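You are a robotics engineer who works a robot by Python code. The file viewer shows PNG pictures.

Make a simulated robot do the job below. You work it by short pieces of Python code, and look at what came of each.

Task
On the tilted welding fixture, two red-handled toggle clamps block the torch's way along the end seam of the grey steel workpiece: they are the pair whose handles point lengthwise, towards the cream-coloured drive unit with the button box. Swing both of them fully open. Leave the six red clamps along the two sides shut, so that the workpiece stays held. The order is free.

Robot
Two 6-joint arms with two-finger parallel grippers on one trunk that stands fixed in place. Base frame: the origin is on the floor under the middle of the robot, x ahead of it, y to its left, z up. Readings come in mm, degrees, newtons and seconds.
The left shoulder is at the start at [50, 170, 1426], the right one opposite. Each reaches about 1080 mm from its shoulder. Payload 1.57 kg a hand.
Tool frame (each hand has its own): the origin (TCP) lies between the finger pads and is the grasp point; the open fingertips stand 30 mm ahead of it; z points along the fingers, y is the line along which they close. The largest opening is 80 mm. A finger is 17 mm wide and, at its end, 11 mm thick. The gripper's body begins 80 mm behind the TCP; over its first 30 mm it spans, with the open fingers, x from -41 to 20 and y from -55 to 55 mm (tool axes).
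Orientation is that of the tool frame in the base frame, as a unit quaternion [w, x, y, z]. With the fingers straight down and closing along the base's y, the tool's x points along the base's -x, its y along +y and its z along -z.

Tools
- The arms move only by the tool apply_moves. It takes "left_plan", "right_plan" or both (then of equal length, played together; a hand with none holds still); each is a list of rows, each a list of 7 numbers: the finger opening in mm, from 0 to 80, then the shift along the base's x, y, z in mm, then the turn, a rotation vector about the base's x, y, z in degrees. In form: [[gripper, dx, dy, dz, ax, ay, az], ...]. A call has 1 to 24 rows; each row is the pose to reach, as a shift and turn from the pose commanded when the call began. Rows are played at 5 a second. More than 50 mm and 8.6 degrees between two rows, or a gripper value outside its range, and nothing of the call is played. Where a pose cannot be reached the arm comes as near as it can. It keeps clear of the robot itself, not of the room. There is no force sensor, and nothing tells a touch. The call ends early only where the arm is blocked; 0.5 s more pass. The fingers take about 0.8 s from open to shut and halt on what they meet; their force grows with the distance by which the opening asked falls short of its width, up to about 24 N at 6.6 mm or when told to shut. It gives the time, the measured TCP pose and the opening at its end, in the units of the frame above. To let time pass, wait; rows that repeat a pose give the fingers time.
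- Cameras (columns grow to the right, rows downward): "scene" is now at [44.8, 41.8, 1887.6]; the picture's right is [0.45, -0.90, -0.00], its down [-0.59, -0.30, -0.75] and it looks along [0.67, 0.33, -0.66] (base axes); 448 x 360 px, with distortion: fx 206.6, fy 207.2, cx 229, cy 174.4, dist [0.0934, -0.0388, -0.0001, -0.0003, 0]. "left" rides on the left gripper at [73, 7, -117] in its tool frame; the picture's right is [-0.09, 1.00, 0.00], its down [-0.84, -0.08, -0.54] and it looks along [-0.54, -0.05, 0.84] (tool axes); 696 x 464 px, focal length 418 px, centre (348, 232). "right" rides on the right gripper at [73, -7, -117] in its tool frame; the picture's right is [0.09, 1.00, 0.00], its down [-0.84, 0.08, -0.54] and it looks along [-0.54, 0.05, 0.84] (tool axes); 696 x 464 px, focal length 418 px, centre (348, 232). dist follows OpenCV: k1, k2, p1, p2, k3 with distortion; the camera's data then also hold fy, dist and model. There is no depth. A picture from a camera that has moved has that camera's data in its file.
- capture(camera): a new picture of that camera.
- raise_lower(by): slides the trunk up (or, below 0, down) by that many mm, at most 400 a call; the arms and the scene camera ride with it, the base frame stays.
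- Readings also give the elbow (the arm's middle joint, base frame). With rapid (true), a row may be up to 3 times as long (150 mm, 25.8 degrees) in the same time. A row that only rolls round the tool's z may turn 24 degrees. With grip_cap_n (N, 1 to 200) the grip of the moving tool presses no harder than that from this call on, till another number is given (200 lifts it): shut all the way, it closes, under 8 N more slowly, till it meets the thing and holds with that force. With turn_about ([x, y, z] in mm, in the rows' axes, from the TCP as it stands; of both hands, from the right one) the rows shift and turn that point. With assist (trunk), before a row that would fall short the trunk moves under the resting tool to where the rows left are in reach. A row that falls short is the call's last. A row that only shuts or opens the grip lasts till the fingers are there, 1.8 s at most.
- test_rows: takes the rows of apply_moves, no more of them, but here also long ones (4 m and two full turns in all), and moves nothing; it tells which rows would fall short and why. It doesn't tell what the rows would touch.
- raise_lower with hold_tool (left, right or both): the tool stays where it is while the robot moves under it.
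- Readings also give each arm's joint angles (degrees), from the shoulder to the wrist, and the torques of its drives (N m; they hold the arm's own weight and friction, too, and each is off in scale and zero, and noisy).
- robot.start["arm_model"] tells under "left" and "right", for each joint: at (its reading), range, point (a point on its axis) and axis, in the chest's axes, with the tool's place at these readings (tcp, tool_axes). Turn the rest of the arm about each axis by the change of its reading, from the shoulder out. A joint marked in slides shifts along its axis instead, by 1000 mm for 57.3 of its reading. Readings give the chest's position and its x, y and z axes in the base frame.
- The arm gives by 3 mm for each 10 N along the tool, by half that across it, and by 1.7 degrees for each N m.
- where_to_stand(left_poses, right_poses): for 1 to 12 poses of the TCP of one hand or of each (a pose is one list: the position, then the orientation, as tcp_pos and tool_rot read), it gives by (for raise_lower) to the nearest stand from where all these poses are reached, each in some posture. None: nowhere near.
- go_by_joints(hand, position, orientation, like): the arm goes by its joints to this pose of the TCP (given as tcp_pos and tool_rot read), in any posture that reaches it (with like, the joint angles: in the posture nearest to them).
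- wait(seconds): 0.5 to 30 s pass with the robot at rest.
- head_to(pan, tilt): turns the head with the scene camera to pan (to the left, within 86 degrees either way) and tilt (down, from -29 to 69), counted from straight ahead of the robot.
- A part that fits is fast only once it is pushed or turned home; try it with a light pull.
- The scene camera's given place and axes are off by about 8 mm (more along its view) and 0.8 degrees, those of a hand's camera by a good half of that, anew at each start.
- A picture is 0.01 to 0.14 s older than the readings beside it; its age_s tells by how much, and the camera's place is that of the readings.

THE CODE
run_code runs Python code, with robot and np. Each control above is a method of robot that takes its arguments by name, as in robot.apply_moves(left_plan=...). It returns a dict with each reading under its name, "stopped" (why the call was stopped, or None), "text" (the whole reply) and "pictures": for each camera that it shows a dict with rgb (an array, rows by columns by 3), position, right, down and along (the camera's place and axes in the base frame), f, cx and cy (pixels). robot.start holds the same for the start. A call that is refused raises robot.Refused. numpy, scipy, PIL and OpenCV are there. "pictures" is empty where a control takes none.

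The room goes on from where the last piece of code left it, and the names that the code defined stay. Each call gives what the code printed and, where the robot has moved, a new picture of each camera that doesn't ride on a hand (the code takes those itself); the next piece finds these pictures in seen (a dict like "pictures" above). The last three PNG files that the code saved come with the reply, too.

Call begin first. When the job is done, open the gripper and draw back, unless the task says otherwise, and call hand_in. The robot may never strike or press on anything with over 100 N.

Request:
begin()

```text
The code runs in /workdir/runs/start0.
time_s: 0.0
left_tcp_pos: [670.2, 415.5, 1204.5]
left_tool_rot: [0.0, -0.001, 1.0, 0.001]
left_finger_gap: 80.0
left_joint angles: [21.5, 0.0, 6.0, 9.1, -0.1, -89.9, -21.4]
left_joint torques: [0.05, 0.01, 0.0, 0.02, 0.0, -0.02, 0.0]
left_elbow: [573.5, 380.1, 1424.2]
right_tcp_pos: [648.3, -124.5, 1205.7]
right_tool_rot: [-0.001, 0.0, 1.0, 0.0]
right_finger_gap: 79.9
right_joint angles: [-4.3, 0.0, 5.7, 5.7, 0.0, -90.0, 4.3]
right_joint torques: [0.1, -0.04, -0.14, -0.15, 0.02, -0.03, 0.0]
right_elbow: [546.4, -134.1, 1427.0]
trunk travel left (down, up): [-931.0, 39.0]
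chest position: [1.7, 1.0, 1425.3]
chest axes: [[1.0, 0.0, -0.0014], [0.0, 1.0, -0.0004], [0.0014, 0.0004, 1.0]]
head pan, tilt: [26.5, 41.5]
at 0 s; pictures: scene
```

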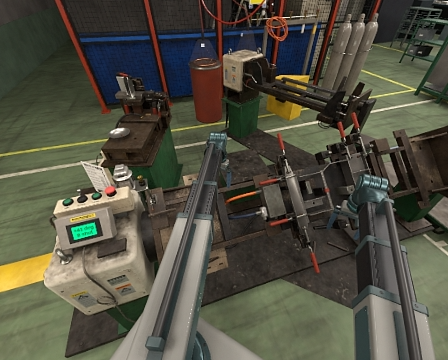

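```python
from PIL import Image
import json
print({k:v for k,v in robot.start.items() if k not in('pictures',)})
def save(p,name,s=1):
    im=Image.fromarray(p['rgb'])
    if s!=1: im=im.resize((int(im.width*s),int(im.height*s)),Image.LANCZOS)
    im.save(name)
P={}
for c,s in(('scene',3),('left',1.5),('right',1.5)):
    r=robot.capture(camera=c)
    p=r['pictures'][c];P[c]=p
    print({k:v for k,v in p.items() if k!='rgb'})
    save(p,c+'0.png',s)
```

```text
{'stopped': None, 'text': 'time_s: 0.0\nleft_tcp_pos: [670.2, 415.5, 1204.5]\nleft_tool_rot: [0.0, -0.001, 1.0, 0.001]\nleft_finger_gap: 80.0\nleft_joint angles: [21.5, 0.0, 6.0, 9.1, -0.1, -89.9, -21.4]\nleft_joint torques: [0.05, 0.01, 0.0, 0.02, 0.0, -0.02, 0.0]\nleft_elbow: [573.5, 380.1, 1424.2]\nright_tcp_pos: [648.3, -124.5, 1205.7]\nright_tool_rot: [-0.001, 0.0, 1.0, 0.0]\nright_finger_gap: 79.9\nright_joint angles: [-4.3, 0.0, 5.7, 5.7, 0.0, -90.0, 4.3]\nright_joint torques: [0.1, -0.04, -0.14, -0.15, 0.02, -0.03, 0.0]\nright_elbow: [546.4, -134.1, 1427.0]\ntrunk travel left (down, up): [-931.0, 39.0]\nchest position: [1.7, 1.0, 1425.3]\nchest axes: [[1.0, 0.0, -0.0014], [0.0, 1.0, -0.0004], [0.0014, 0.0004, 1.0]]\nhead pan, tilt: [26.5, 41.5]', 'time_s': 0.0, 'left_tcp_pos': [670.2, 415.5, 1204.5], 'left_tool_rot': [0.0, -0.001, 1.0, 0.001], 'left_finger_gap': 80.0, 'left_joint angles': [21.5, 0.0, 6.0, 9.1, -0.1, -89.9, -21.4], 'left_joint torques': [0.05, 0.01, 0.0, 0.02, 0.0, -0.02, 0.0], 'left_elbow': [573.5, 380.1, 1424.2], 'right_tcp_pos': [648.3, -124.5, 1205.7], 'right_tool_rot': [-0.001, 0.0, 1.0, 0.0], 'right_finger_gap': 79.9, 'right_joint angles': [-4.3, 0.0, 5.7, 5.7, 0.0, -90.0, 4.3], 'right_joint torques': [0.1, -0.04, -0.14, -0.15, 0.02, -0.03, 0.0], 'right_elbow': [546.4, -134.1, 1427.0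], 'trunk travel left (down, up)': [-931.0, 39.0], 'chest position': [1.7, 1.0, 1425.3], 'chest axes': [[1.0, 0.0, -0.0014], [0.0, 1.0, -0.0004], [0.0014, 0.0004, 1.0]], 'head pan, tilt': [26.5, 41.5], 'arm_model': {'left': {'at': [21.51, 0.0, 5.99, 9.14, -0.1, -89.93, -21.41], 'range': [[-107.0, 107.0], [0.0, 0.0], [0.0, 14.0], [0.0, 14.0], [-164.0, 164.0], [-115.0, 115.0], [-172.0, 172.0]], 'point': [[48.2, 169.4, -109.1], [48.0, 169.4, 0.9], [405.8, 310.4, 1.4], [572.8, 376.3, 1.7], [572.8, 376.3, 1.7], [665.9, 412.9, 1.8], [666.0, 413.1, -63.2]], 'axis': [[-0.0014, -0.0004, 1.0], [0.0, 0.0, 0.0], [0.9303, 0.3667, 0.0015], [0.9303, 0.3667, 0.0015], [-0.9303, -0.3667, -0.0015], [0.3667, -0.9303, -0.0016], [-0.002, -0.0025, 1.0]], 'slides': [False, False, True, True, False, False, False], 'tcp': [666.3, 413.5, -218.2], 'tool_axes': [[-1.0, -0.0018, -0.002], [-0.0018, 1.0, 0.0025], [0.002, 0.0025, -1.0]]}, 'right': {'at': [-4.29, 0.01, 5.66, 5.66, -0.01, -89.98, 4.29], 'range': [[-107.0, 107.0], [0.0, 0.0], [0.0, 14.0], [0.0, 14.0], [-164.0, 164.0], [-115.0, 115.0], [-172.0, 172.0]], 'point': [[48.2, -170.6, -109.3], [48.0, -170.6, 0.7], [425.8, -142.3, 1.3], [544.3, -133.4, 1.4], [544.3, -133.4, 1.4], [644.1, -125.9, 1.6], [644.2, -125.9, -63.4]], 'axis': [[0.0014, 0.0004, -1.0], [0.0, 0.0, 0.0], [0.9972, 0.0748, 0.0014], [0.9972, 0.0748, 0.0014], [0.9972, 0.0748, 0.0014], [0.0748, -0.9972, -0.0002], [0.0017, 0.0004, -1.0]], 'slides': [False, False, True, True, False, False, False], 'tcp': [644.4, -125.8, -218.4], 'tool_axes': [[-1.0, 0.0, -0.0017], [0.0, 1.0, 0.0004], [0.0017, 0.0004, -1.0]]}}}
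{'position': array([  44.8,   41.8, 1887.6]), 'right': array([ 4.457e-01, -8.952e-01, -2.000e-04]), 'down': array([-0.5945, -0.2958, -0.7477]), 'along': array([ 0.6693,  0.3334, -0.664 ]), 'f': 206.6, 'cx': 229.0, 'cy': 174.4, 'fy': 207.2, 'dist': array([ 0.0934, -0.0388, -0.0001, -0.0003,  0.    ]), 'model': 'radial', 'age_s': 0.024}
{'position': array([ 596. ,  423.3, 1321.2]), 'right': array([0.0895, 0.996 , 0.0014]), 'down': array([ 0.8375, -0.0761,  0.5412]), 'along': array([ 0.5391, -0.0473, -0.8409]), 'f': 417.9, 'cx': 348.0, 'cy': 232.0, 'age_s': 0.039}
{'position': array([ 575. , -132. , 1321.6]), 'right': array([-0.0923,  0.9957, -0.001 ]), 'down': array([0.8377, 0.0783, 0.5406]), 'along': array([ 0.5383,  0.0491, -0.8413]), 'f': 417.9, 'cx': 348.0, 'cy': 232.0, 'age_s': 0.053}
at 0 s; pictures: scene0.png, left0.png, right0.png
```

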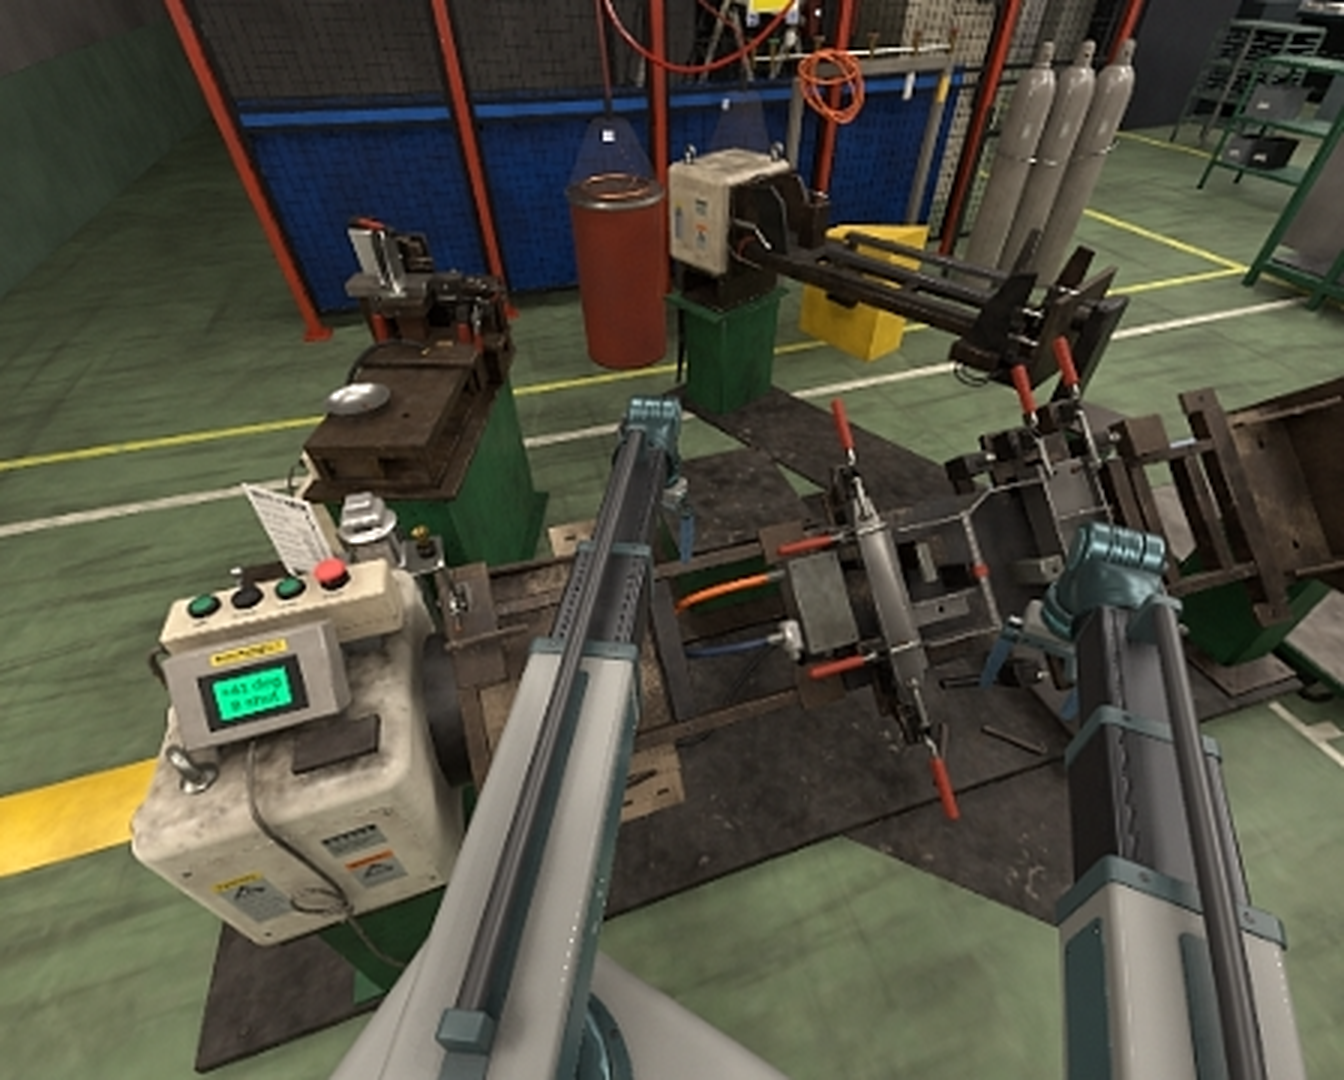

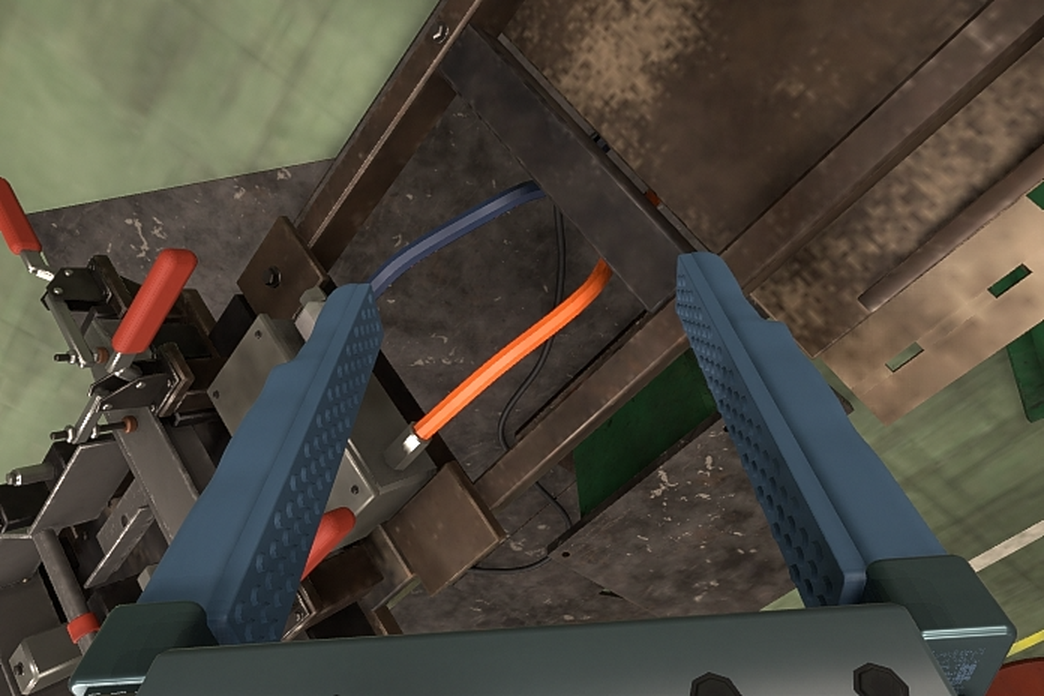

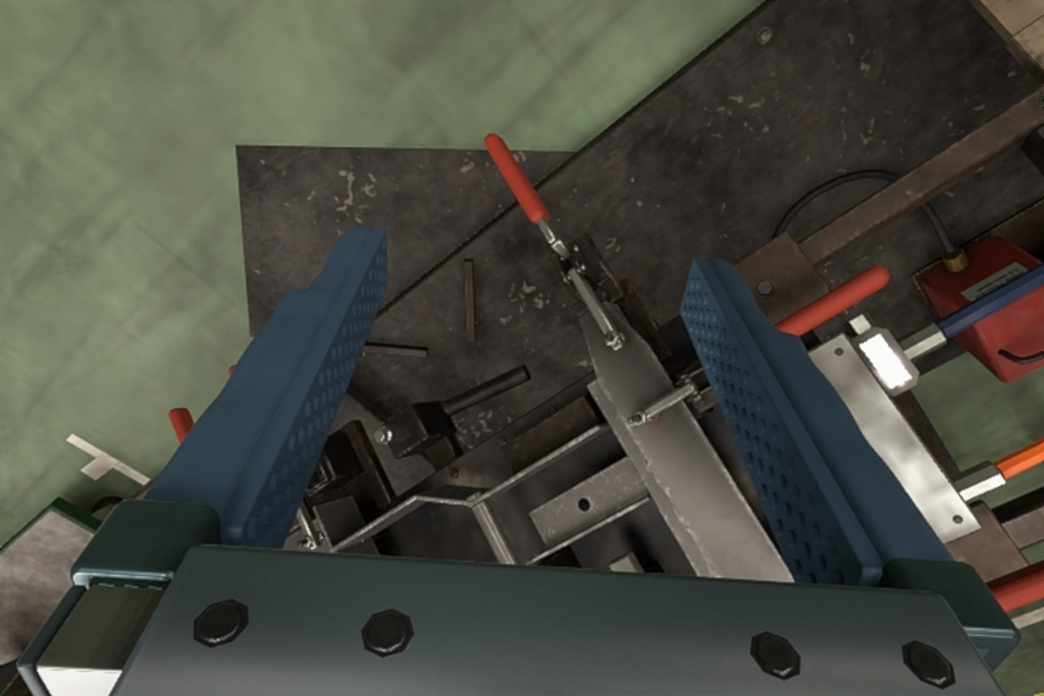

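```python
import cv2
from scipy.spatial.transform import Rotation as Rot
np.set_printoptions(precision=2,suppress=True,linewidth=160)
def ray(p,u,v):
    if 'dist' in p and p.get('dist') is not None:
        K=np.array([[p['f'],0,p['cx']],[0,p.get('fy',p['f']),p['cy']],[0,0,1.]])
        x,y=cv2.undistortPoints(np.array([[[u,v]]],float),K,np.array(p['dist'],float))[0,0]
    else: x,y=(u-p['cx'])/p['f'],(v-p['cy'])/p['f']
    d=x*np.array(p['right'])+y*np.array(p['down'])+np.array(p['along'])
    return np.array(p['position'],float),d/np.linalg.norm(d)
def proj(p,X):
    X=np.atleast_2d(X)-np.array(p['position'])
    c=np.stack([X@np.array(p['right']),X@np.array(p['down']),X@np.array(p['along'])],1)
    x,y=c[:,0]/c[:,2],c[:,1]/c[:,2]
    if 'dist' in p and p.get('dist') is not None:
        k=p['dist'];r2=x*x+y*y;g=1+k[0]*r2+k[1]*r2**2;x,y=x*g,y*g
    return np.stack([p['cx']+p['f']*x,p['cy']+p.get('fy',p['f'])*y],1)
def tri(obs):
    A=np.zeros((3,3));b=np.zeros(3);rs=[]
    for p,u,v in obs:
        o,d=ray(p,u,v);M=np.eye(3)-np.outer(d,d);A+=M;b+=M@o;rs.append((o,M))
    X=np.linalg.solve(A,b)
    return X,[round(float(np.linalg.norm(M@(X-o))),1) for o,M in rs]
S,L,R=P['scene'],P['left'],P['right']
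print('near tip',tri([(S,812/3,671/3),(L,180/1.5,255/1.5),(R,885/1.5,275/1.5)]))
print('near base',tri([(S,864/3,661/3),(L,127/1.5,350/1.5),(R,785/1.5,330/1.5)]))
print('far tip',tri([(S,780/3,549/3),(L,345/1.5,517/1.5)]))
print('side tip',tri([(S,953/3,817/3),(R,492/1.5,137/1.5)]))
print('side base',tri([(S,937/3,758/3),(R,540/1.5,219/1.5),(L,28/1.5,252/1.5)]))
print('spindle',tri([(L,58/1.5,435/1.5),(R,636/1.5,418/1.5)]))
print('orange',tri([(S,770/3,578/3),(L,418/1.5,437/1.5),(R,1000/1.5,470/1.5)]))
```

```text
near tip (array([762.84, 150.98, 900.27]), [12.2, 6.8, 8.6])
near base (array([822.89,  81.61, 908.5 ]), [22.3, 15.3, 21.0])
far tip (array([ 919.55,  272.71, 1024.94]), [5.8, 5.8])
side tip (array([ 725.14, -154.46,  717.53]), [8.6, 8.6])
side base (array([ 807.96, -103.01,  733.09]), [13.4, 12.2, 6.1])
spindle (array([908.66,  -3.98, 905.97]), [5.0, 5.0])
orange (array([920.39, 300.78, 932.54]), [16.0, 9.3, 11.5])
at 0 s; pictures: none, as the robot has not moved
```

```python
for rows in ([[80,0,0,-20,0,0,0]],[[80,0,0,-50,0,0,0]],[[80,0,0,-150,0,0,0]],[[80,0,-100,0,0,0,0]],[[80,0,0,30,0,-30,0]],[[80,0,0,0,0,-40,0]]):
    try:
        r=robot.test_rows(left_plan=rows);print(rows,r['text'],'\n')
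    except Exception as e: print(rows,e)
print(robot.where_to_stand(left_poses=[[790,115,905,0,0,1,0]])['text'])
```

```text
[[80, 0, 0, -20, 0, 0, 0]] left hand would fall short: row 1 (row 1: the arm can't take that pose from this posture; short by 20.0 mm and 0.0 degrees; no clear posture reaches the last pose from here; with assist the robot looks for a place from which the rows are in reach) 

[[80, 0, 0, -50, 0, 0, 0]] left hand would fall short: row 1 (row 1: the arm can't take that pose from this posture; short by 49.0 mm and 0.0 degrees; the last pose is in reach with the trunk moved by -50.0 mm; with assist the robot looks for a place from which the rows are in reach) 

[[80, 0, 0, -150, 0, 0, 0]] left hand would fall short: row 1 (row 1: the arm can't take that pose from this posture; short by 149.0 mm and 0.0 degrees; the last pose is in reach with the trunk moved by -150.0 mm; with assist the robot looks for a place from which the rows are in reach) 

[[80, 0, -100, 0, 0, 0, 0]] every row is in reach 

[[80, 0, 0, 30, 0, -30, 0]] left hand would fall short: row 1 (row 1: the arm can't take that pose from this posture; short by 30.0 mm and 28.0 degrees; another posture of the arm reaches the last pose; with assist the robot looks for a place from which the rows are in reach) 

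[[80, 0, 0, 0, 0, -40, 0]] left hand would fall short: row 1 (row 1: the arm can't take that pose from this posture; short by 2.0 mm and 32.0 degrees; the last pose is in reach with the trunk moved by -50.0 mm; with assist the robot looks for a place from which the rows are in reach) 

by: -300.0
at 0 s; pictures: scene
```

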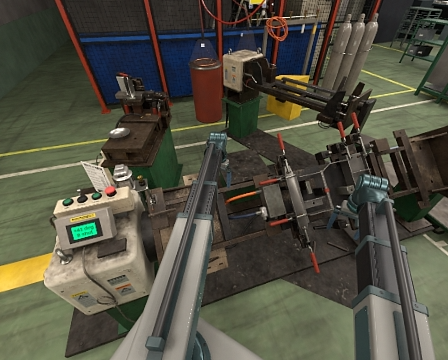

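```python
for rows in ([[80,0,0,-20,0,0,0]],[[80,0,0,-50,0,0,0]],[[80,0,0,-5,0,0,0]],[[80,0,0,10,0,0,0]]):
    try:
        r=robot.test_rows(left_plan=rows,right_plan=rows);print(rows,r['text'],'\n')
    except Exception as e: print(rows,e)
for rows in ([[80,0,0,-5,0,0,0]],[[80,0,0,-10,0,0,0]],[[80,0,0,3.3,0,-10,0]],[[80,0,0,13.3,0,-20,0]],[[80,0,0,13.3,20,0,0]],[[80,0,0,13.3,0,20,0]]):
    try:
        r=robot.test_rows(left_plan=rows);print(rows,r['text'],'\n')
    except Exception as e: print(rows,e)
print([m for m in dir(robot) if not m.startswith('_')])
help(robot.apply_moves)
```

```text
[[80, 0, 0, -20, 0, 0, 0]] left hand would fall short: row 1 (row 1: the arm can't take that pose from this posture; short by 20.0 mm and 0.0 degrees; no clear posture reaches the last pose from here; with assist the robot looks for a place from which the rows are in reach)
right hand would fall short: row 1 (row 1: the arm can't take that pose from this posture; short by 20.0 mm and 0.0 degrees; no clear posture reaches the last pose from here; with assist the robot looks for a place from which the rows are in reach) 

[[80, 0, 0, -50, 0, 0, 0]] left hand would fall short: row 1 (row 1: the arm can't take that pose from this posture; short by 49.0 mm and 0.0 degrees; the last pose is in reach with the trunk moved by -50.0 mm; with assist the robot looks for a place from which the rows are in reach)
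right hand would fall short: row 1 (row 1: the arm can't take that pose from this posture; short by 49.0 mm and 0.0 degrees; the last pose is in reach with the trunk moved by -50.0 mm; with assist the robot looks for a place from which the rows are in reach) 

[[80, 0, 0, -5, 0, 0, 0]] left hand would fall short: row 1 (row 1: the arm can't take that pose from this posture; short by 5.0 mm and 0.0 degrees; no clear posture reaches the last pose from here; with assist the robot looks for a place from which the rows are in reach)
right hand would fall short: row 1 (row 1: the arm can't take that pose from this posture; short by 5.0 mm and 0.0 degrees; no clear posture reaches the last pose from here; with assist the robot looks for a place from which the rows are in reach) 

[[80, 0, 0, 10, 0, 0, 0]] left hand would fall short: row 1 (row 1: the arm can't take that pose from this posture; short by 10.0 mm and 0.0 degrees; no clear posture reaches the last pose from here; with assist the robot looks for a place from which the rows are in reach)
right hand would fall short: row 1 (row 1: the arm can't take that pose from this posture; short by 10.0 mm and 0.0 degrees; no clear posture reaches the last pose from here; with assist the robot looks for a place from which the rows are in reach) 

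[[80, 0, 0, -5, 0, 0, 0]] left hand would fall short: row 1 (row 1: the arm can't take that pose from this posture; short by 5.0 mm and 0.0 degrees; no clear posture reaches the last pose from here; with assist the robot looks for a place from which the rows are in reach) 

[[80, 0, 0, -10, 0, 0, 0]] left hand would fall short: row 1 (row 1: the arm can't take that pose from this posture; short by 10.0 mm and 0.0 degrees; no clear posture reaches the last pose from here; with assist the robot looks for a place from which the rows are in reach) 

[[80, 0, 0, 3.3, 0, -10, 0]] every row is in reach 

[[80, 0, 0, 13.3, 0, -20, 0]] left hand would fall short: row 1 (row 1: the arm can't take that pose from this posture; short by 13.0 mm and 16.0 degrees; another posture of the arm reaches the last pose; with assist the robot looks for a place from which the rows are in reach) 

[[80, 0, 0, 13.3, 20, 0, 0]] left hand would fall short: row 1 (row 1: the arm can't take that pose from this posture; short by 13.0 mm and 16.0 degrees; another posture of the arm reaches the last pose; with assist the robot looks for a place from which the rows are in reach) 

[[80, 0, 0, 13.3, 0, 20, 0]] left hand would fall short: row 1 (row 1: the arm can't take that pose from this posture; short by 13.0 mm and 16.0 degrees; another posture of the arm reaches the last pose; with assist the robot looks for a place from which the rows are in reach) 

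['Refused', 'start']
Help on function call in module __main__:

call(**given)
at 0 s; pictures: scene
```

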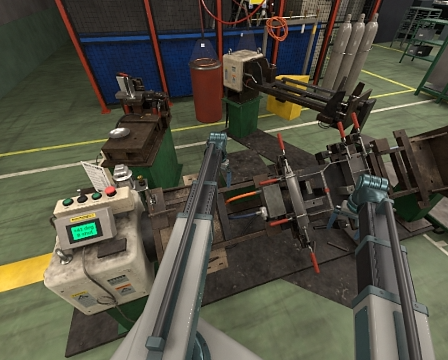

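```python
AM=robot.start['arm_model']
ST={k:v for k,v in robot.start.items() if k not in('pictures','arm_model','text')}
def upd(r):
    for k,v in r.items():
        if k not in('pictures','text'): ST[k]=v
    return r
def q2R(q): return Rot.from_quat([q[1],q[2],q[3],q[0]]).as_matrix()
def R2q(M):
    q=Rot.from_matrix(M).as_quat();return [float(q[3]),float(q[0]),float(q[1]),float(q[2])]
def pose(h): return np.array(ST[h+'_tcp_pos'],float),q2R(ST[h+'_tool_rot'])
def fk(h,q,chest=None,full=False):
    m=AM[h];T=np.eye(4);pts=[]
    for i in range(7):
        d=q[i]-m['at'][i];ax=np.array(m['axis'][i]);pt=np.array(m['point'][i]);M=np.eye(4)
        pts.append((T@np.r_[pt,1])[:3])
        if np.linalg.norm(ax)>0.5:
            ax=ax/np.linalg.norm(ax)
            if m['slides'][i]: M[:3,3]=ax*d*1000/57.3
            else:
                M[:3,:3]=Rot.from_rotvec(ax*np.radians(d)).as_matrix();M[:3,3]=pt-M[:3,:3]@pt
        T=T@M
    C=np.array(ST['chest axes']).T;c=np.array(ST['chest position'] if chest is None else chest,float)
    p=C@(T@np.r_[m['tcp'],1])[:3]+c;Rm=C@T[:3,:3]@np.array(m['tool_axes']).T
    if full: return p,Rm,[C@x+c for x in pts]
    return p,Rm
for h in('left','right'):
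    print(fk(h,ST[h+'_joint angles']),pose(h))
def show(r=None):
    if r is not None: print('stopped:',r['stopped'])
    for h in('left','right'):
        print(h,ST[h+'_tcp_pos'],ST[h+'_tool_rot'],'gap',ST[h+'_finger_gap'],'q',ST[h+'_joint angles'],'tau',ST[h+'_joint torques'])
    print('chest',ST['chest position'],'t',ST['time_s'])
def cap(c,name=None,s=1.5):
    r=upd(robot.capture(camera=c));p=r['pictures'][c]
    if name: P[name]=p;save(p,name+'.png',s)
    return p
rows=[[80,70*t,-185*t,0,0,0,0] for t in np.linspace(0,1,7)[1:]]
print(robot.test_rows(left_plan=rows)['text'])
r=upd(robot.apply_moves(left_plan=rows));show(r);print(r['text'])
cap('left','L1')
```

```text
(array([ 667.36,  414.16, 1206.  ]), array([[-1., -0.,  0.],
       [-0.,  1.,  0.],
       [-0.,  0., -1.]])) (array([ 670.2,  415.5, 1204.5]), array([[-1., -0., -0.],
       [-0.,  1.,  0.],
       [-0.,  0., -1.]]))
(array([ 647.1 , -124.65, 1206.05]), array([[-1.,  0., -0.],
       [-0.,  1.,  0.],
       [ 0.,  0., -1.]])) (array([ 648.3, -124.5, 1205.7]), array([[-1.,  0., -0.],
       [ 0.,  1.,  0.],
       [ 0.,  0., -1.]]))
every row is in reach
stopped: None
left [738.4, 230.9, 1204.1] [-0.001, -0.001, 1.0, 0.001] gap 80.0 q [4.9, 0.0, 6.8, 9.8, -0.2, -90.0, -4.8] tau [0.38, 0.0, -0.2, -0.28, 0.08, 0.06, -0.05]
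right [648.4, -124.5, 1205.7] [-0.001, 0.0, 1.0, 0.0] gap 79.9 q [-4.3, 0.0, 5.7, 5.7, 0.0, -90.0, 4.3] tau [0.24, -0.04, 0.06, 0.24, 0.02, -0.03, 0.0]
chest [1.7, 0.8, 1425.3] t 1.9
time_s: 1.9
left_tcp_pos: [738.4, 230.9, 1204.1]
left_tool_rot: [-0.001, -0.001, 1.0, 0.001]
left_finger_gap: 80.0
left_joint angles: [4.9, 0.0, 6.8, 9.8, -0.2, -90.0, -4.8]
left_joint torques: [0.38, 0.0, -0.2, -0.28, 0.08, 0.06, -0.05]
left_elbow: [637.4, 219.0, 1425.9]
right_tcp_pos: [648.4, -124.5, 1205.7]
right_tool_rot: [-0.001, 0.0, 1.0, 0.0]
right_finger_gap: 79.9
right_joint angles: [-4.3, 0.0, 5.7, 5.7, 0.0, -90.0, 4.3]
right_joint torques: [0.24, -0.04, 0.06, 0.24, 0.02, -0.03, 0.0]
right_elbow: [546.7, -133.6, 1425.5]
left joints allow a turn about the tool's z of: [160.0, -170.0]
trunk travel left (down, up): [-931.0, 39.0]
chest position: [1.7, 0.8, 1425.3]
chest axes: [[1.0, 0.0, -0.0014], [0.0, 1.0, -0.0003], [0.0014, 0.0003, 1.0]]
head pan, tilt: [26.5, 41.5]
at 2 s; pictures: scene, L1.png
```

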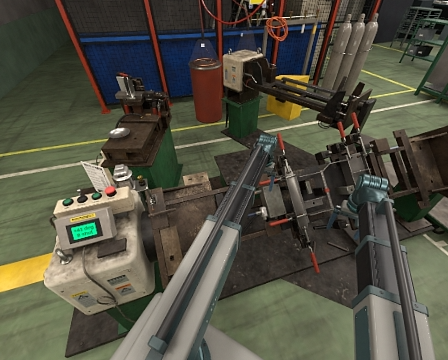

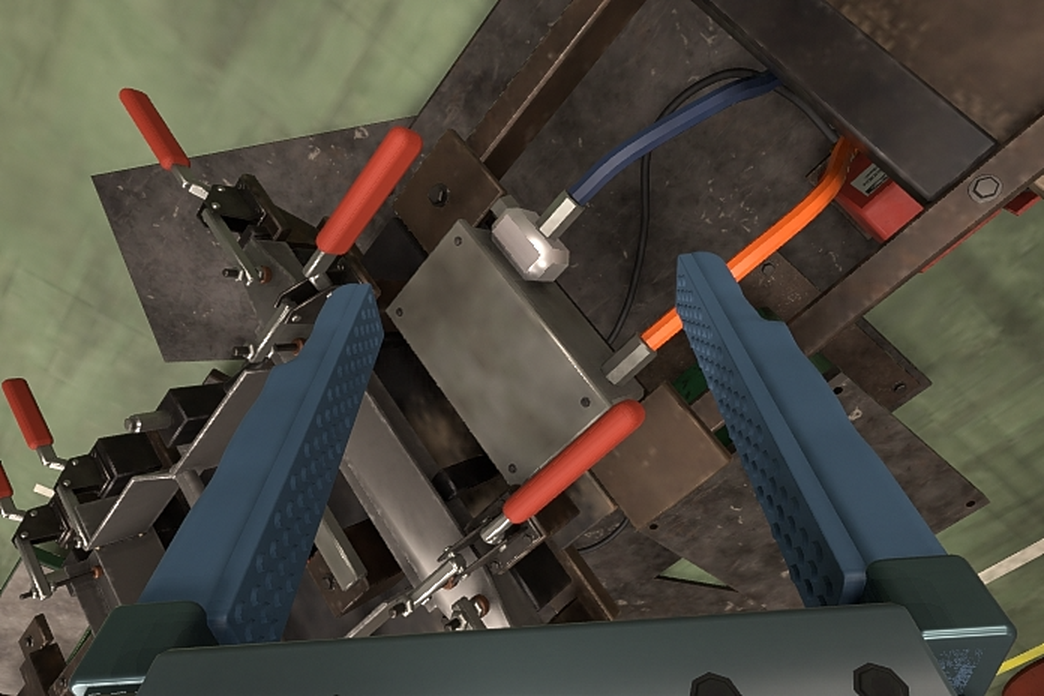

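```python
L1=P['L1']
print('near tip',tri([(L,180/1.5,257/1.5),(L1,406/1.5,137/1.5)]))
print('near base',tri([(L,127/1.5,347/1.5),(L1,333/1.5,246/1.5)]))
print('far tip',tri([(L,345/1.5,517/1.5),(L1,634/1.5,410/1.5)]))
print('near spindle top',tri([(L,58/1.5,435/1.5),(L1,239/1.5,352/1.5)]))
print('side base',tri([(L,28/1.5,250/1.5),(L1,177/1.5,166/1.5)]))
rows=[[80,60*t,-130*t,0,0,0,0] for t in np.linspace(0,1,5)[1:]]
print(robot.test_rows(left_plan=rows)['text'])
r=upd(robot.apply_moves(left_plan=rows));show(r)
cap('left','L2')
```

```text
near tip (array([767.62, 150.95, 889.43]), [1.4, 1.4])
near base (array([836.21,  85.21, 899.18]), [0.8, 0.8])
far tip (array([ 895.27,  281.65, 1038.95]), [0.7, 0.7])
near spindle top (array([917.72, -12.  , 901.38]), [0.7, 0.7])
side base (array([ 811.75, -103.55,  726.47]), [1.0, 1.0])
every row is in reach
stopped: None
left [797.9, 98.6, 1205.5] [-0.001, -0.001, 1.0, 0.001] gap 80.0 q [-5.4, 0.0, 8.6, 11.4, -0.1, -90.0, 5.5] tau [0.22, 0.0, 0.36, 0.07, 0.0, -0.01, -0.01]
right [648.5, -125.0, 1205.6] [-0.001, 0.0, 1.0, 0.0] gap 79.9 q [-4.3, 0.0, 5.7, 5.7, 0.0, -90.0, 4.3] tau [-0.21, -0.02, -0.06, -0.09, 0.02, -0.03, 0.0]
chest [2.4, 0.0, 1426.1] t 3.9
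at 4 s; pictures: scene, L2.png
```

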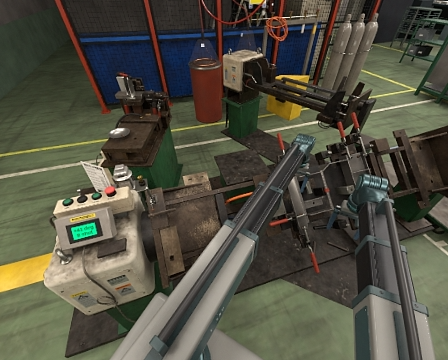

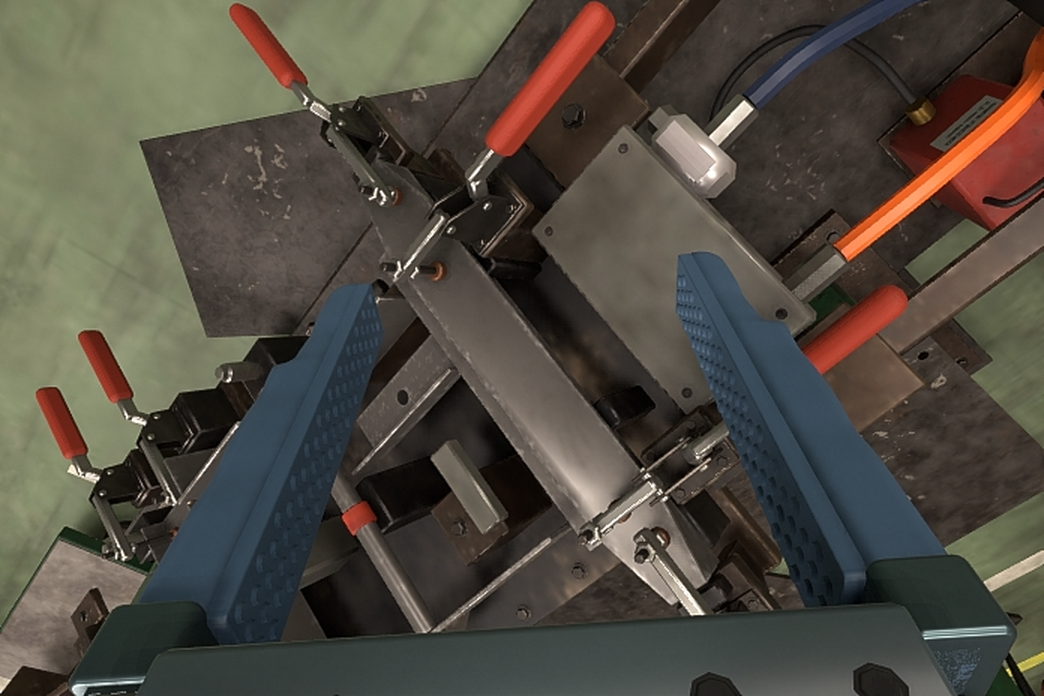

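```python
from PIL import ImageDraw
def crop(p,box,name,s=5,grid=20,marks=None):
    im=Image.fromarray(p['rgb']).crop(box).resize(((box[2]-box[0])*s,(box[3]-box[1])*s),Image.BICUBIC)
    d=ImageDraw.Draw(im)
    if grid:
        for u in range(-(-box[0]//grid)*grid,box[2],grid):
            x=(u+.5-box[0])*s;d.line([(x,0),(x,8)],fill='yellow');d.text((x+2,8),str(u),fill='yellow')
        for v in range(-(-box[1]//grid)*grid,box[3],grid):
            y=(v+.5-box[1])*s;d.line([(0,y),(8,y)],fill='yellow');d.text((10,y-4),str(v),fill='yellow')
    if marks is not None:
        for u,v in proj(p,marks):
            x,y=(u+.5-box[0])*s,(v+.5-box[1])*s;d.ellipse([x-3,y-3,x+3,y+3],outline='cyan')
    im.save(name)
crop(P['L2'],(220,0,440,220),'c1.png')
rows=[[80,90*t,30*t,0,0,0,0] for t in np.linspace(0,1,5)[1:]]
print(robot.test_rows(left_plan=rows)['text'])
r=upd(robot.apply_moves(left_plan=rows));show(r)
cap('left','L3')
```

```text
every row is in reach
stopped: None
left [890.0, 129.6, 1203.4] [-0.001, -0.001, 1.0, 0.001] gap 80.0 q [-2.7, 0.0, 11.5, 13.6, -0.1, -90.0, 2.8] tau [-0.19, 0.02, 0.01, -0.14, -0.06, 0.08, 0.01]
right [648.2, -124.9, 1205.5] [-0.001, 0.0, 1.0, 0.0] gap 79.9 q [-4.3, 0.0, 5.7, 5.7, 0.0, -90.0, 4.3] tau [0.09, -0.03, 0.3, 0.23, 0.02, -0.04, 0.0]
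chest [2.4, 0.0, 1426.1] t 5.4
at 5 s; pictures: scene, c1.png, L3.png
```

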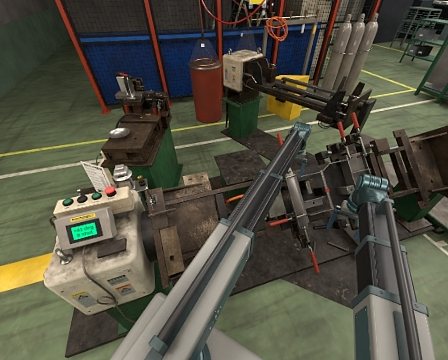

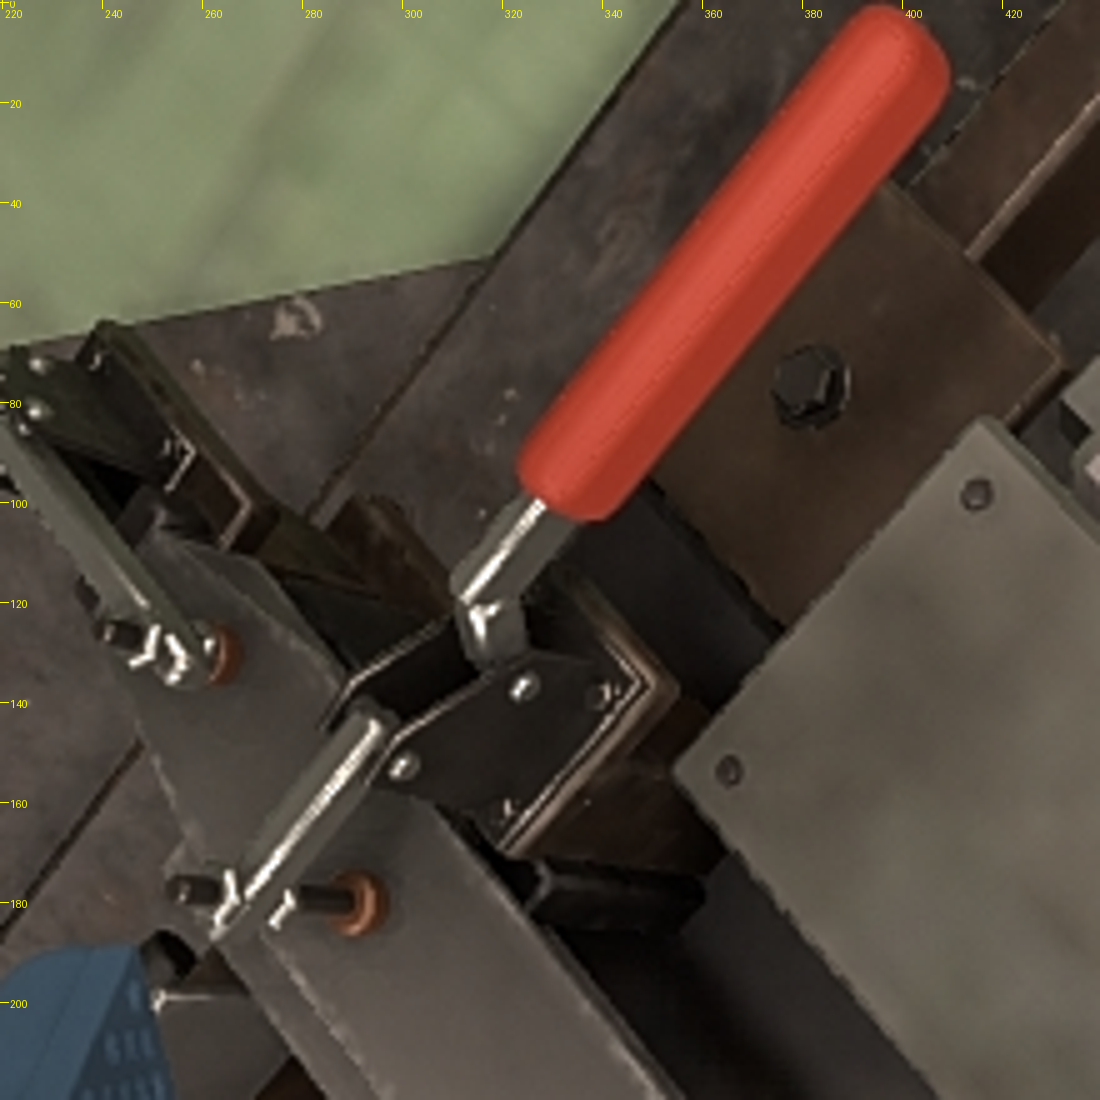

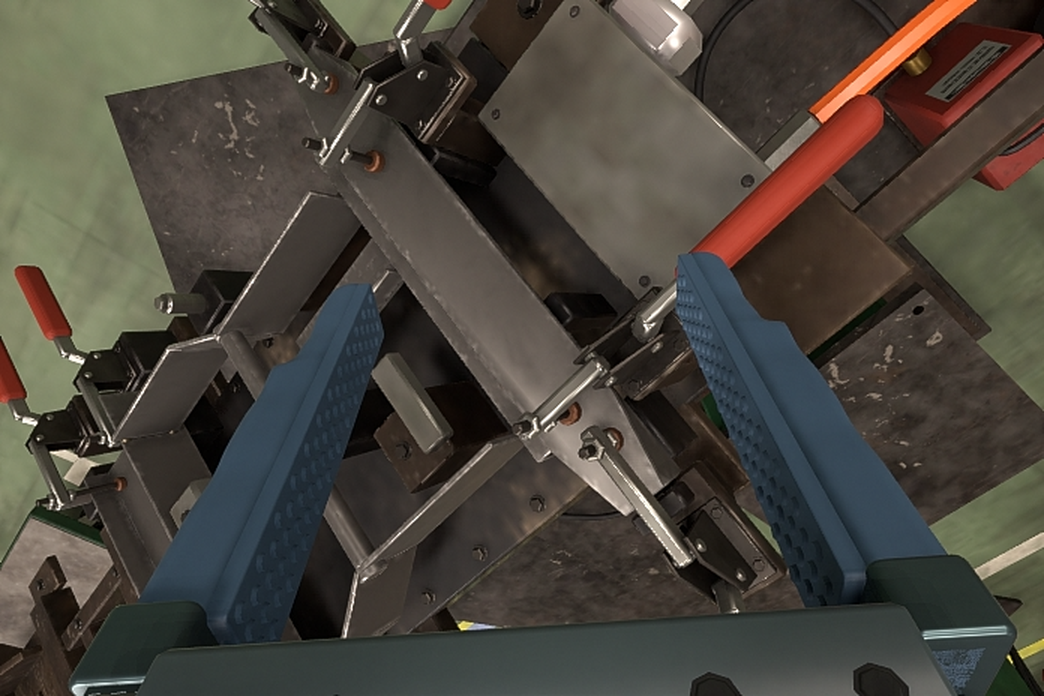

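```python
crop(P['L3'],(180,0,340,140),'c1.png',s=7)
crop(P['L3'],(330,50,600,320),'c2.png',s=4)
crop(P['L1'],(240,250,450,430),'c3.png',s=5)
```

```text
at 5 s; pictures: c1.png, c2.png, c3.png
```

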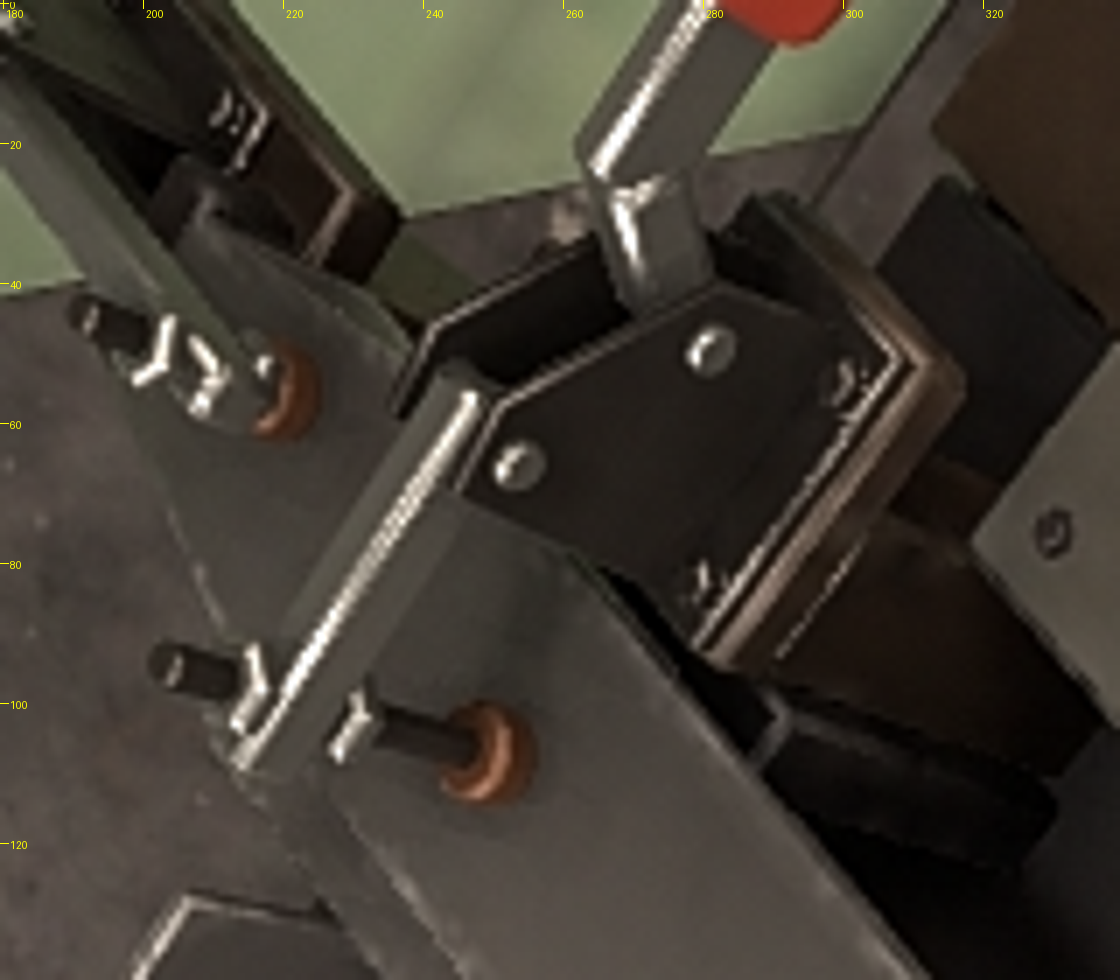

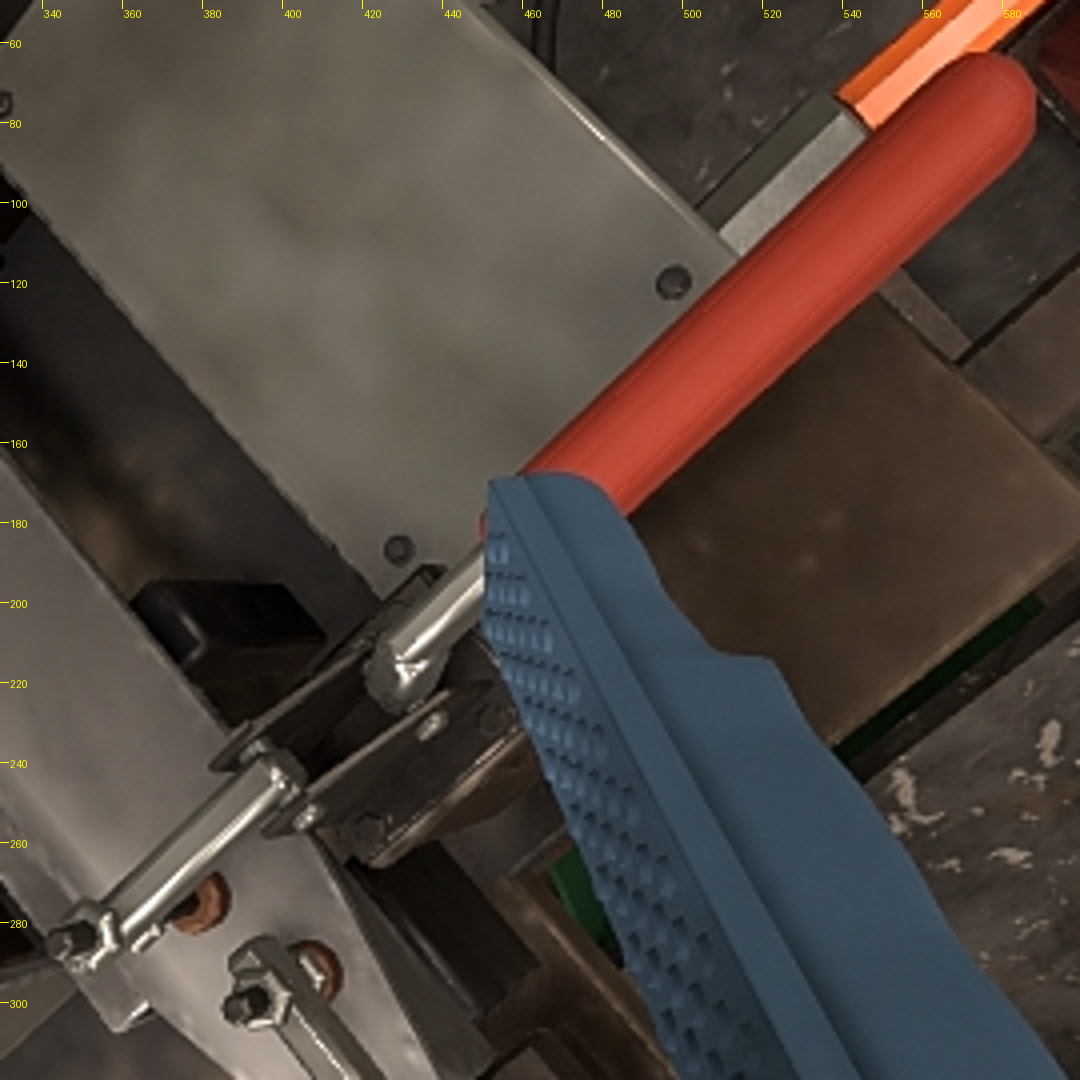

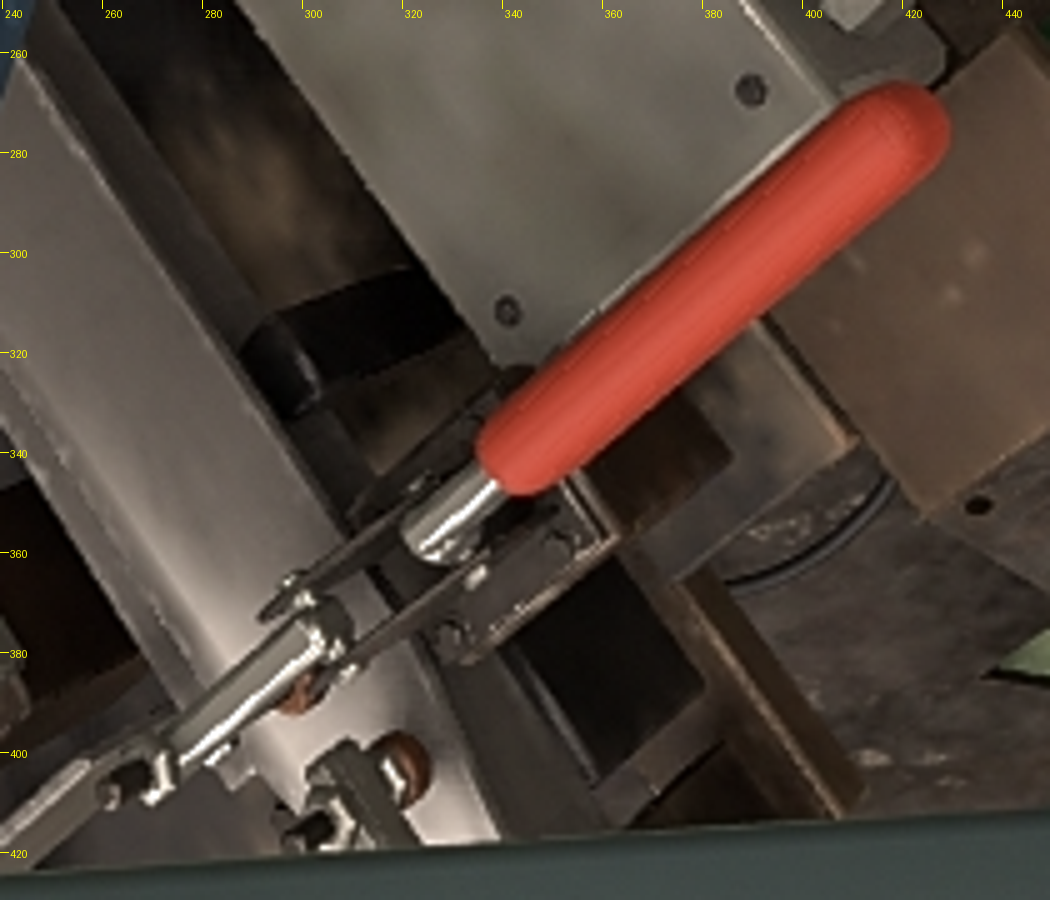

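```python
L2,L3=P['L2'],P['L3']
def cp(box,s,x,y): return (box[0]+x/s-.5,box[1]+y/s-.5)
a2=lambda x,y:(L2,*cp((220,0),5,x,y))
a3=lambda x,y:(L3,*cp((180,0),7,x,y))
b3=lambda x,y:(L3,*cp((330,50),4,x,y))
b1=lambda x,y:(L1,*cp((240,250),5,x,y))
f=lambda p,x,y:(p,x/1.5-.17,y/1.5-.17)
OB={
'N_hpiv':[a2(524,686),a3(711,350),f(L,141,386)],
'N_apiv':[a2(403,766),a3(520,465),f(L1,296,318)],
'N_spin':[a2(180,889),a3(170,668),f(L1,238,352)],
'N_pad':[a2(360,902),a3(490,753)],
'N_tip':[a2(900,55),f(L1,404,142),f(L,179,262)],
'N_base':[a2(572,475),f(L1,335,241),f(L,129,342)],
'F_hpiv':[b3(432,724),b1(476,577)],
'F_apiv':[b3(306,817),b1(345,675)],
'F_spin':[b3(66,944),b1(110,795)],
'F_tip':[b3(985,102),b1(903,128),f(L2,891,302)],
'scr1':[a2(977,494),f(L3,574,11),f(L1,458,241)],
'scr2':[a2(729,771),a3(1053,532),f(L1,399,312)],
'scr3':[b3(674,283),b1(751,90),f(L2,782,313)],
'scr4':[b3(399,549),b1(508,312),f(L2,687,393)],
}
X={}
for k,o in OB.items():
    X[k],e=tri(o);print(k,X[k],e)
def unit(v): return np.array(v,float)/np.linalg.norm(v)
for a,b in(('F_hpiv','N_hpiv'),('F_apiv','N_apiv'),('F_spin','N_spin'),('F_tip','N_tip'),('scr3','scr1'),('scr4','scr2'),('scr1','scr2'),('scr3','scr4'),('N_tip','N_base'),('N_spin','N_pad')):
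    d=X[a]-X[b];print(a,b,np.linalg.norm(d).round(1),unit(d).round(3).tolist())
```

```text
N_hpiv [881.4   68.74 886.36] [0.8, 1.7, 2.4]
N_apiv [889.91  42.15 902.23] [0.3, 0.3, 0.2]
N_spin [910.41  -8.63 910.71] [0.2, 1.1, 1.3]
N_pad [935.79  21.5  870.53] [0.2, 0.2]
N_tip [767.89 151.34 895.81] [2.0, 1.6, 2.7]
N_base [835.05  84.39 892.96] [0.5, 1.2, 0.8]
F_hpiv [1001.07  193.1  1040.9 ] [0.7, 0.7]
F_apiv [1011.49  166.26 1054.43] [0.6, 0.6]
F_spin [1029.72  117.25 1065.55] [0.4, 0.4]
F_tip [ 889.68  276.83 1046.92] [2.1, 1.2, 1.5]
scr1 [855.56 169.4  860.26] [0.4, 1.0, 0.6]
scr2 [913.64 111.16 862.29] [0.5, 0.8, 0.5]
scr3 [941.11 257.16 967.31] [1.2, 0.3, 0.9]
scr4 [999.23 198.95 968.51] [1.2, 0.6, 1.0]
F_hpiv N_hpiv 231.7 [0.517, 0.537, 0.667]
F_apiv N_apiv 231.0 [0.526, 0.537, 0.659]
F_spin N_spin 232.5 [0.513, 0.541, 0.666]
F_tip N_tip 231.1 [0.527, 0.543, 0.654]
scr3 scr1 162.7 [0.526, 0.539, 0.658]
scr4 scr2 162.2 [0.528, 0.541, 0.655]
scr1 scr2 82.3 [-0.706, 0.708, -0.025]
scr3 scr4 82.3 [-0.706, 0.708, -0.015]
N_tip N_base 94.9 [-0.708, 0.706, 0.03]
N_spin N_pad 56.3 [-0.451, -0.536, 0.714]
at 5 s; pictures: none, as the robot has not moved
```

```python
U=unit([0.525,0.539,0.658]);A=unit(np.cross([0,0,1],U));N=np.cross(A,U);N*=np.sign(N[2])
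print(U.round(3).tolist(),A.round(3).tolist(),N.round(3).tolist())
B=np.stack([A,U,N])
for k in X: print(k,B@(X[k]-X['N_hpiv']))
rows=[[80,-200*t,70*t,0,0,0,0] for t in np.linspace(0,1,8)[1:]]
r=upd(robot.apply_moves(left_plan=rows));show(r)
r=upd(robot.apply_moves(left_plan=[[80,0,0,5,0,0,0],[80,0,0,10,0,0,0]]));show(r);print(r['text'][:400])
r=upd(robot.head_to(pan=-45,tilt=55));cap('scene','S1',2.5)
r=upd(robot.head_to(pan=50,tilt=55));cap('scene','S2',2.5)
r=upd(robot.head_to(pan=8,tilt=45));
```

```text
[0.525, 0.539, 0.658] [-0.716, 0.698, 0.0] [-0.459, -0.472, 0.753]
N_hpiv [0. 0. 0.]
N_apiv [-24.65   0.58  20.57]
N_spin [-74.77 -10.45  41.49]
N_pad [-71.92  -7.32 -14.62]
N_tip [138.95  -8.86  20.3 ]
N_base [ 44.12 -11.56  18.88]
F_hpiv [  1.04 231.65   2.72]
F_apiv [-25.15 231.55  20.77]
F_spin [-72.4  222.03  43.88]
F_tip [139.26 222.26  18.92]
scr1 [ 88.75  23.54 -55.25]
scr2 [  6.5   23.97 -52.93]
scr3 [ 88.69 186.26 -55.35]
scr4 [  6.45 186.19 -53.68]
stopped: None
left [690.7, 198.3, 1204.3] [-0.001, -0.001, 1.0, 0.001] gap 80.0 q [2.5, 0.0, 5.9, 7.8, -0.1, -90.0, -2.4] tau [-0.44, -0.01, -0.03, 0.01, -0.08, -0.12, 0.04]
right [648.5, -124.9, 1205.5] [-0.001, 0.0, 1.0, 0.0] gap 79.9 q [-4.3, 0.0, 5.7, 5.7, 0.0, -90.0, 4.3] tau [0.0, -0.02, -0.67, -0.64, 0.02, -0.01, 0.0]
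chest [2.5, 0.1, 1426.1] t 7.3
stopped: None
left [688.3, 198.3, 1204.8] [-0.001, -0.001, 1.0, 0.001] gap 80.0 q [2.5, 0.0, 5.8, 7.8, -0.1, -90.0, -2.4] tau [0.25, 0.02, 0.25, 0.05, -0.01, -0.04, -0.01]
right [648.0, -124.8, 1205.6] [-0.001, 0.0, 1.0, 0.0] gap 79.9 q [-4.3, 0.0, 5.7, 5.7, 0.0, -90.0, 4.3] tau [0.13, -0.02, 0.05, 0.0, 0.02, -0.03, 0.0]
chest [2.2, 0.2, 1426.1] t 7.7
time_s: 7.7
left_tcp_pos: [688.3, 198.3, 1204.8]
left_tool_rot: [-0.001, -0.001, 1.0, 0.001]
left_finger_gap: 80.0
left_joint angles: [2.5, 0.0, 5.8, 7.8, -0.1, -90.0, -2.4]
left_joint torques: [0.25, 0.02, 0.25, 0.05, -0.01, -0.04, -0.01]
left_elbow: [587.9, 191.9, 1427.6]
left hand out of reach, approached as far as the arm can: row 1 (row 1: the arm can't take that pose from this posture; short
at 13 s; pictures: scene, S1.png, S2.png
```

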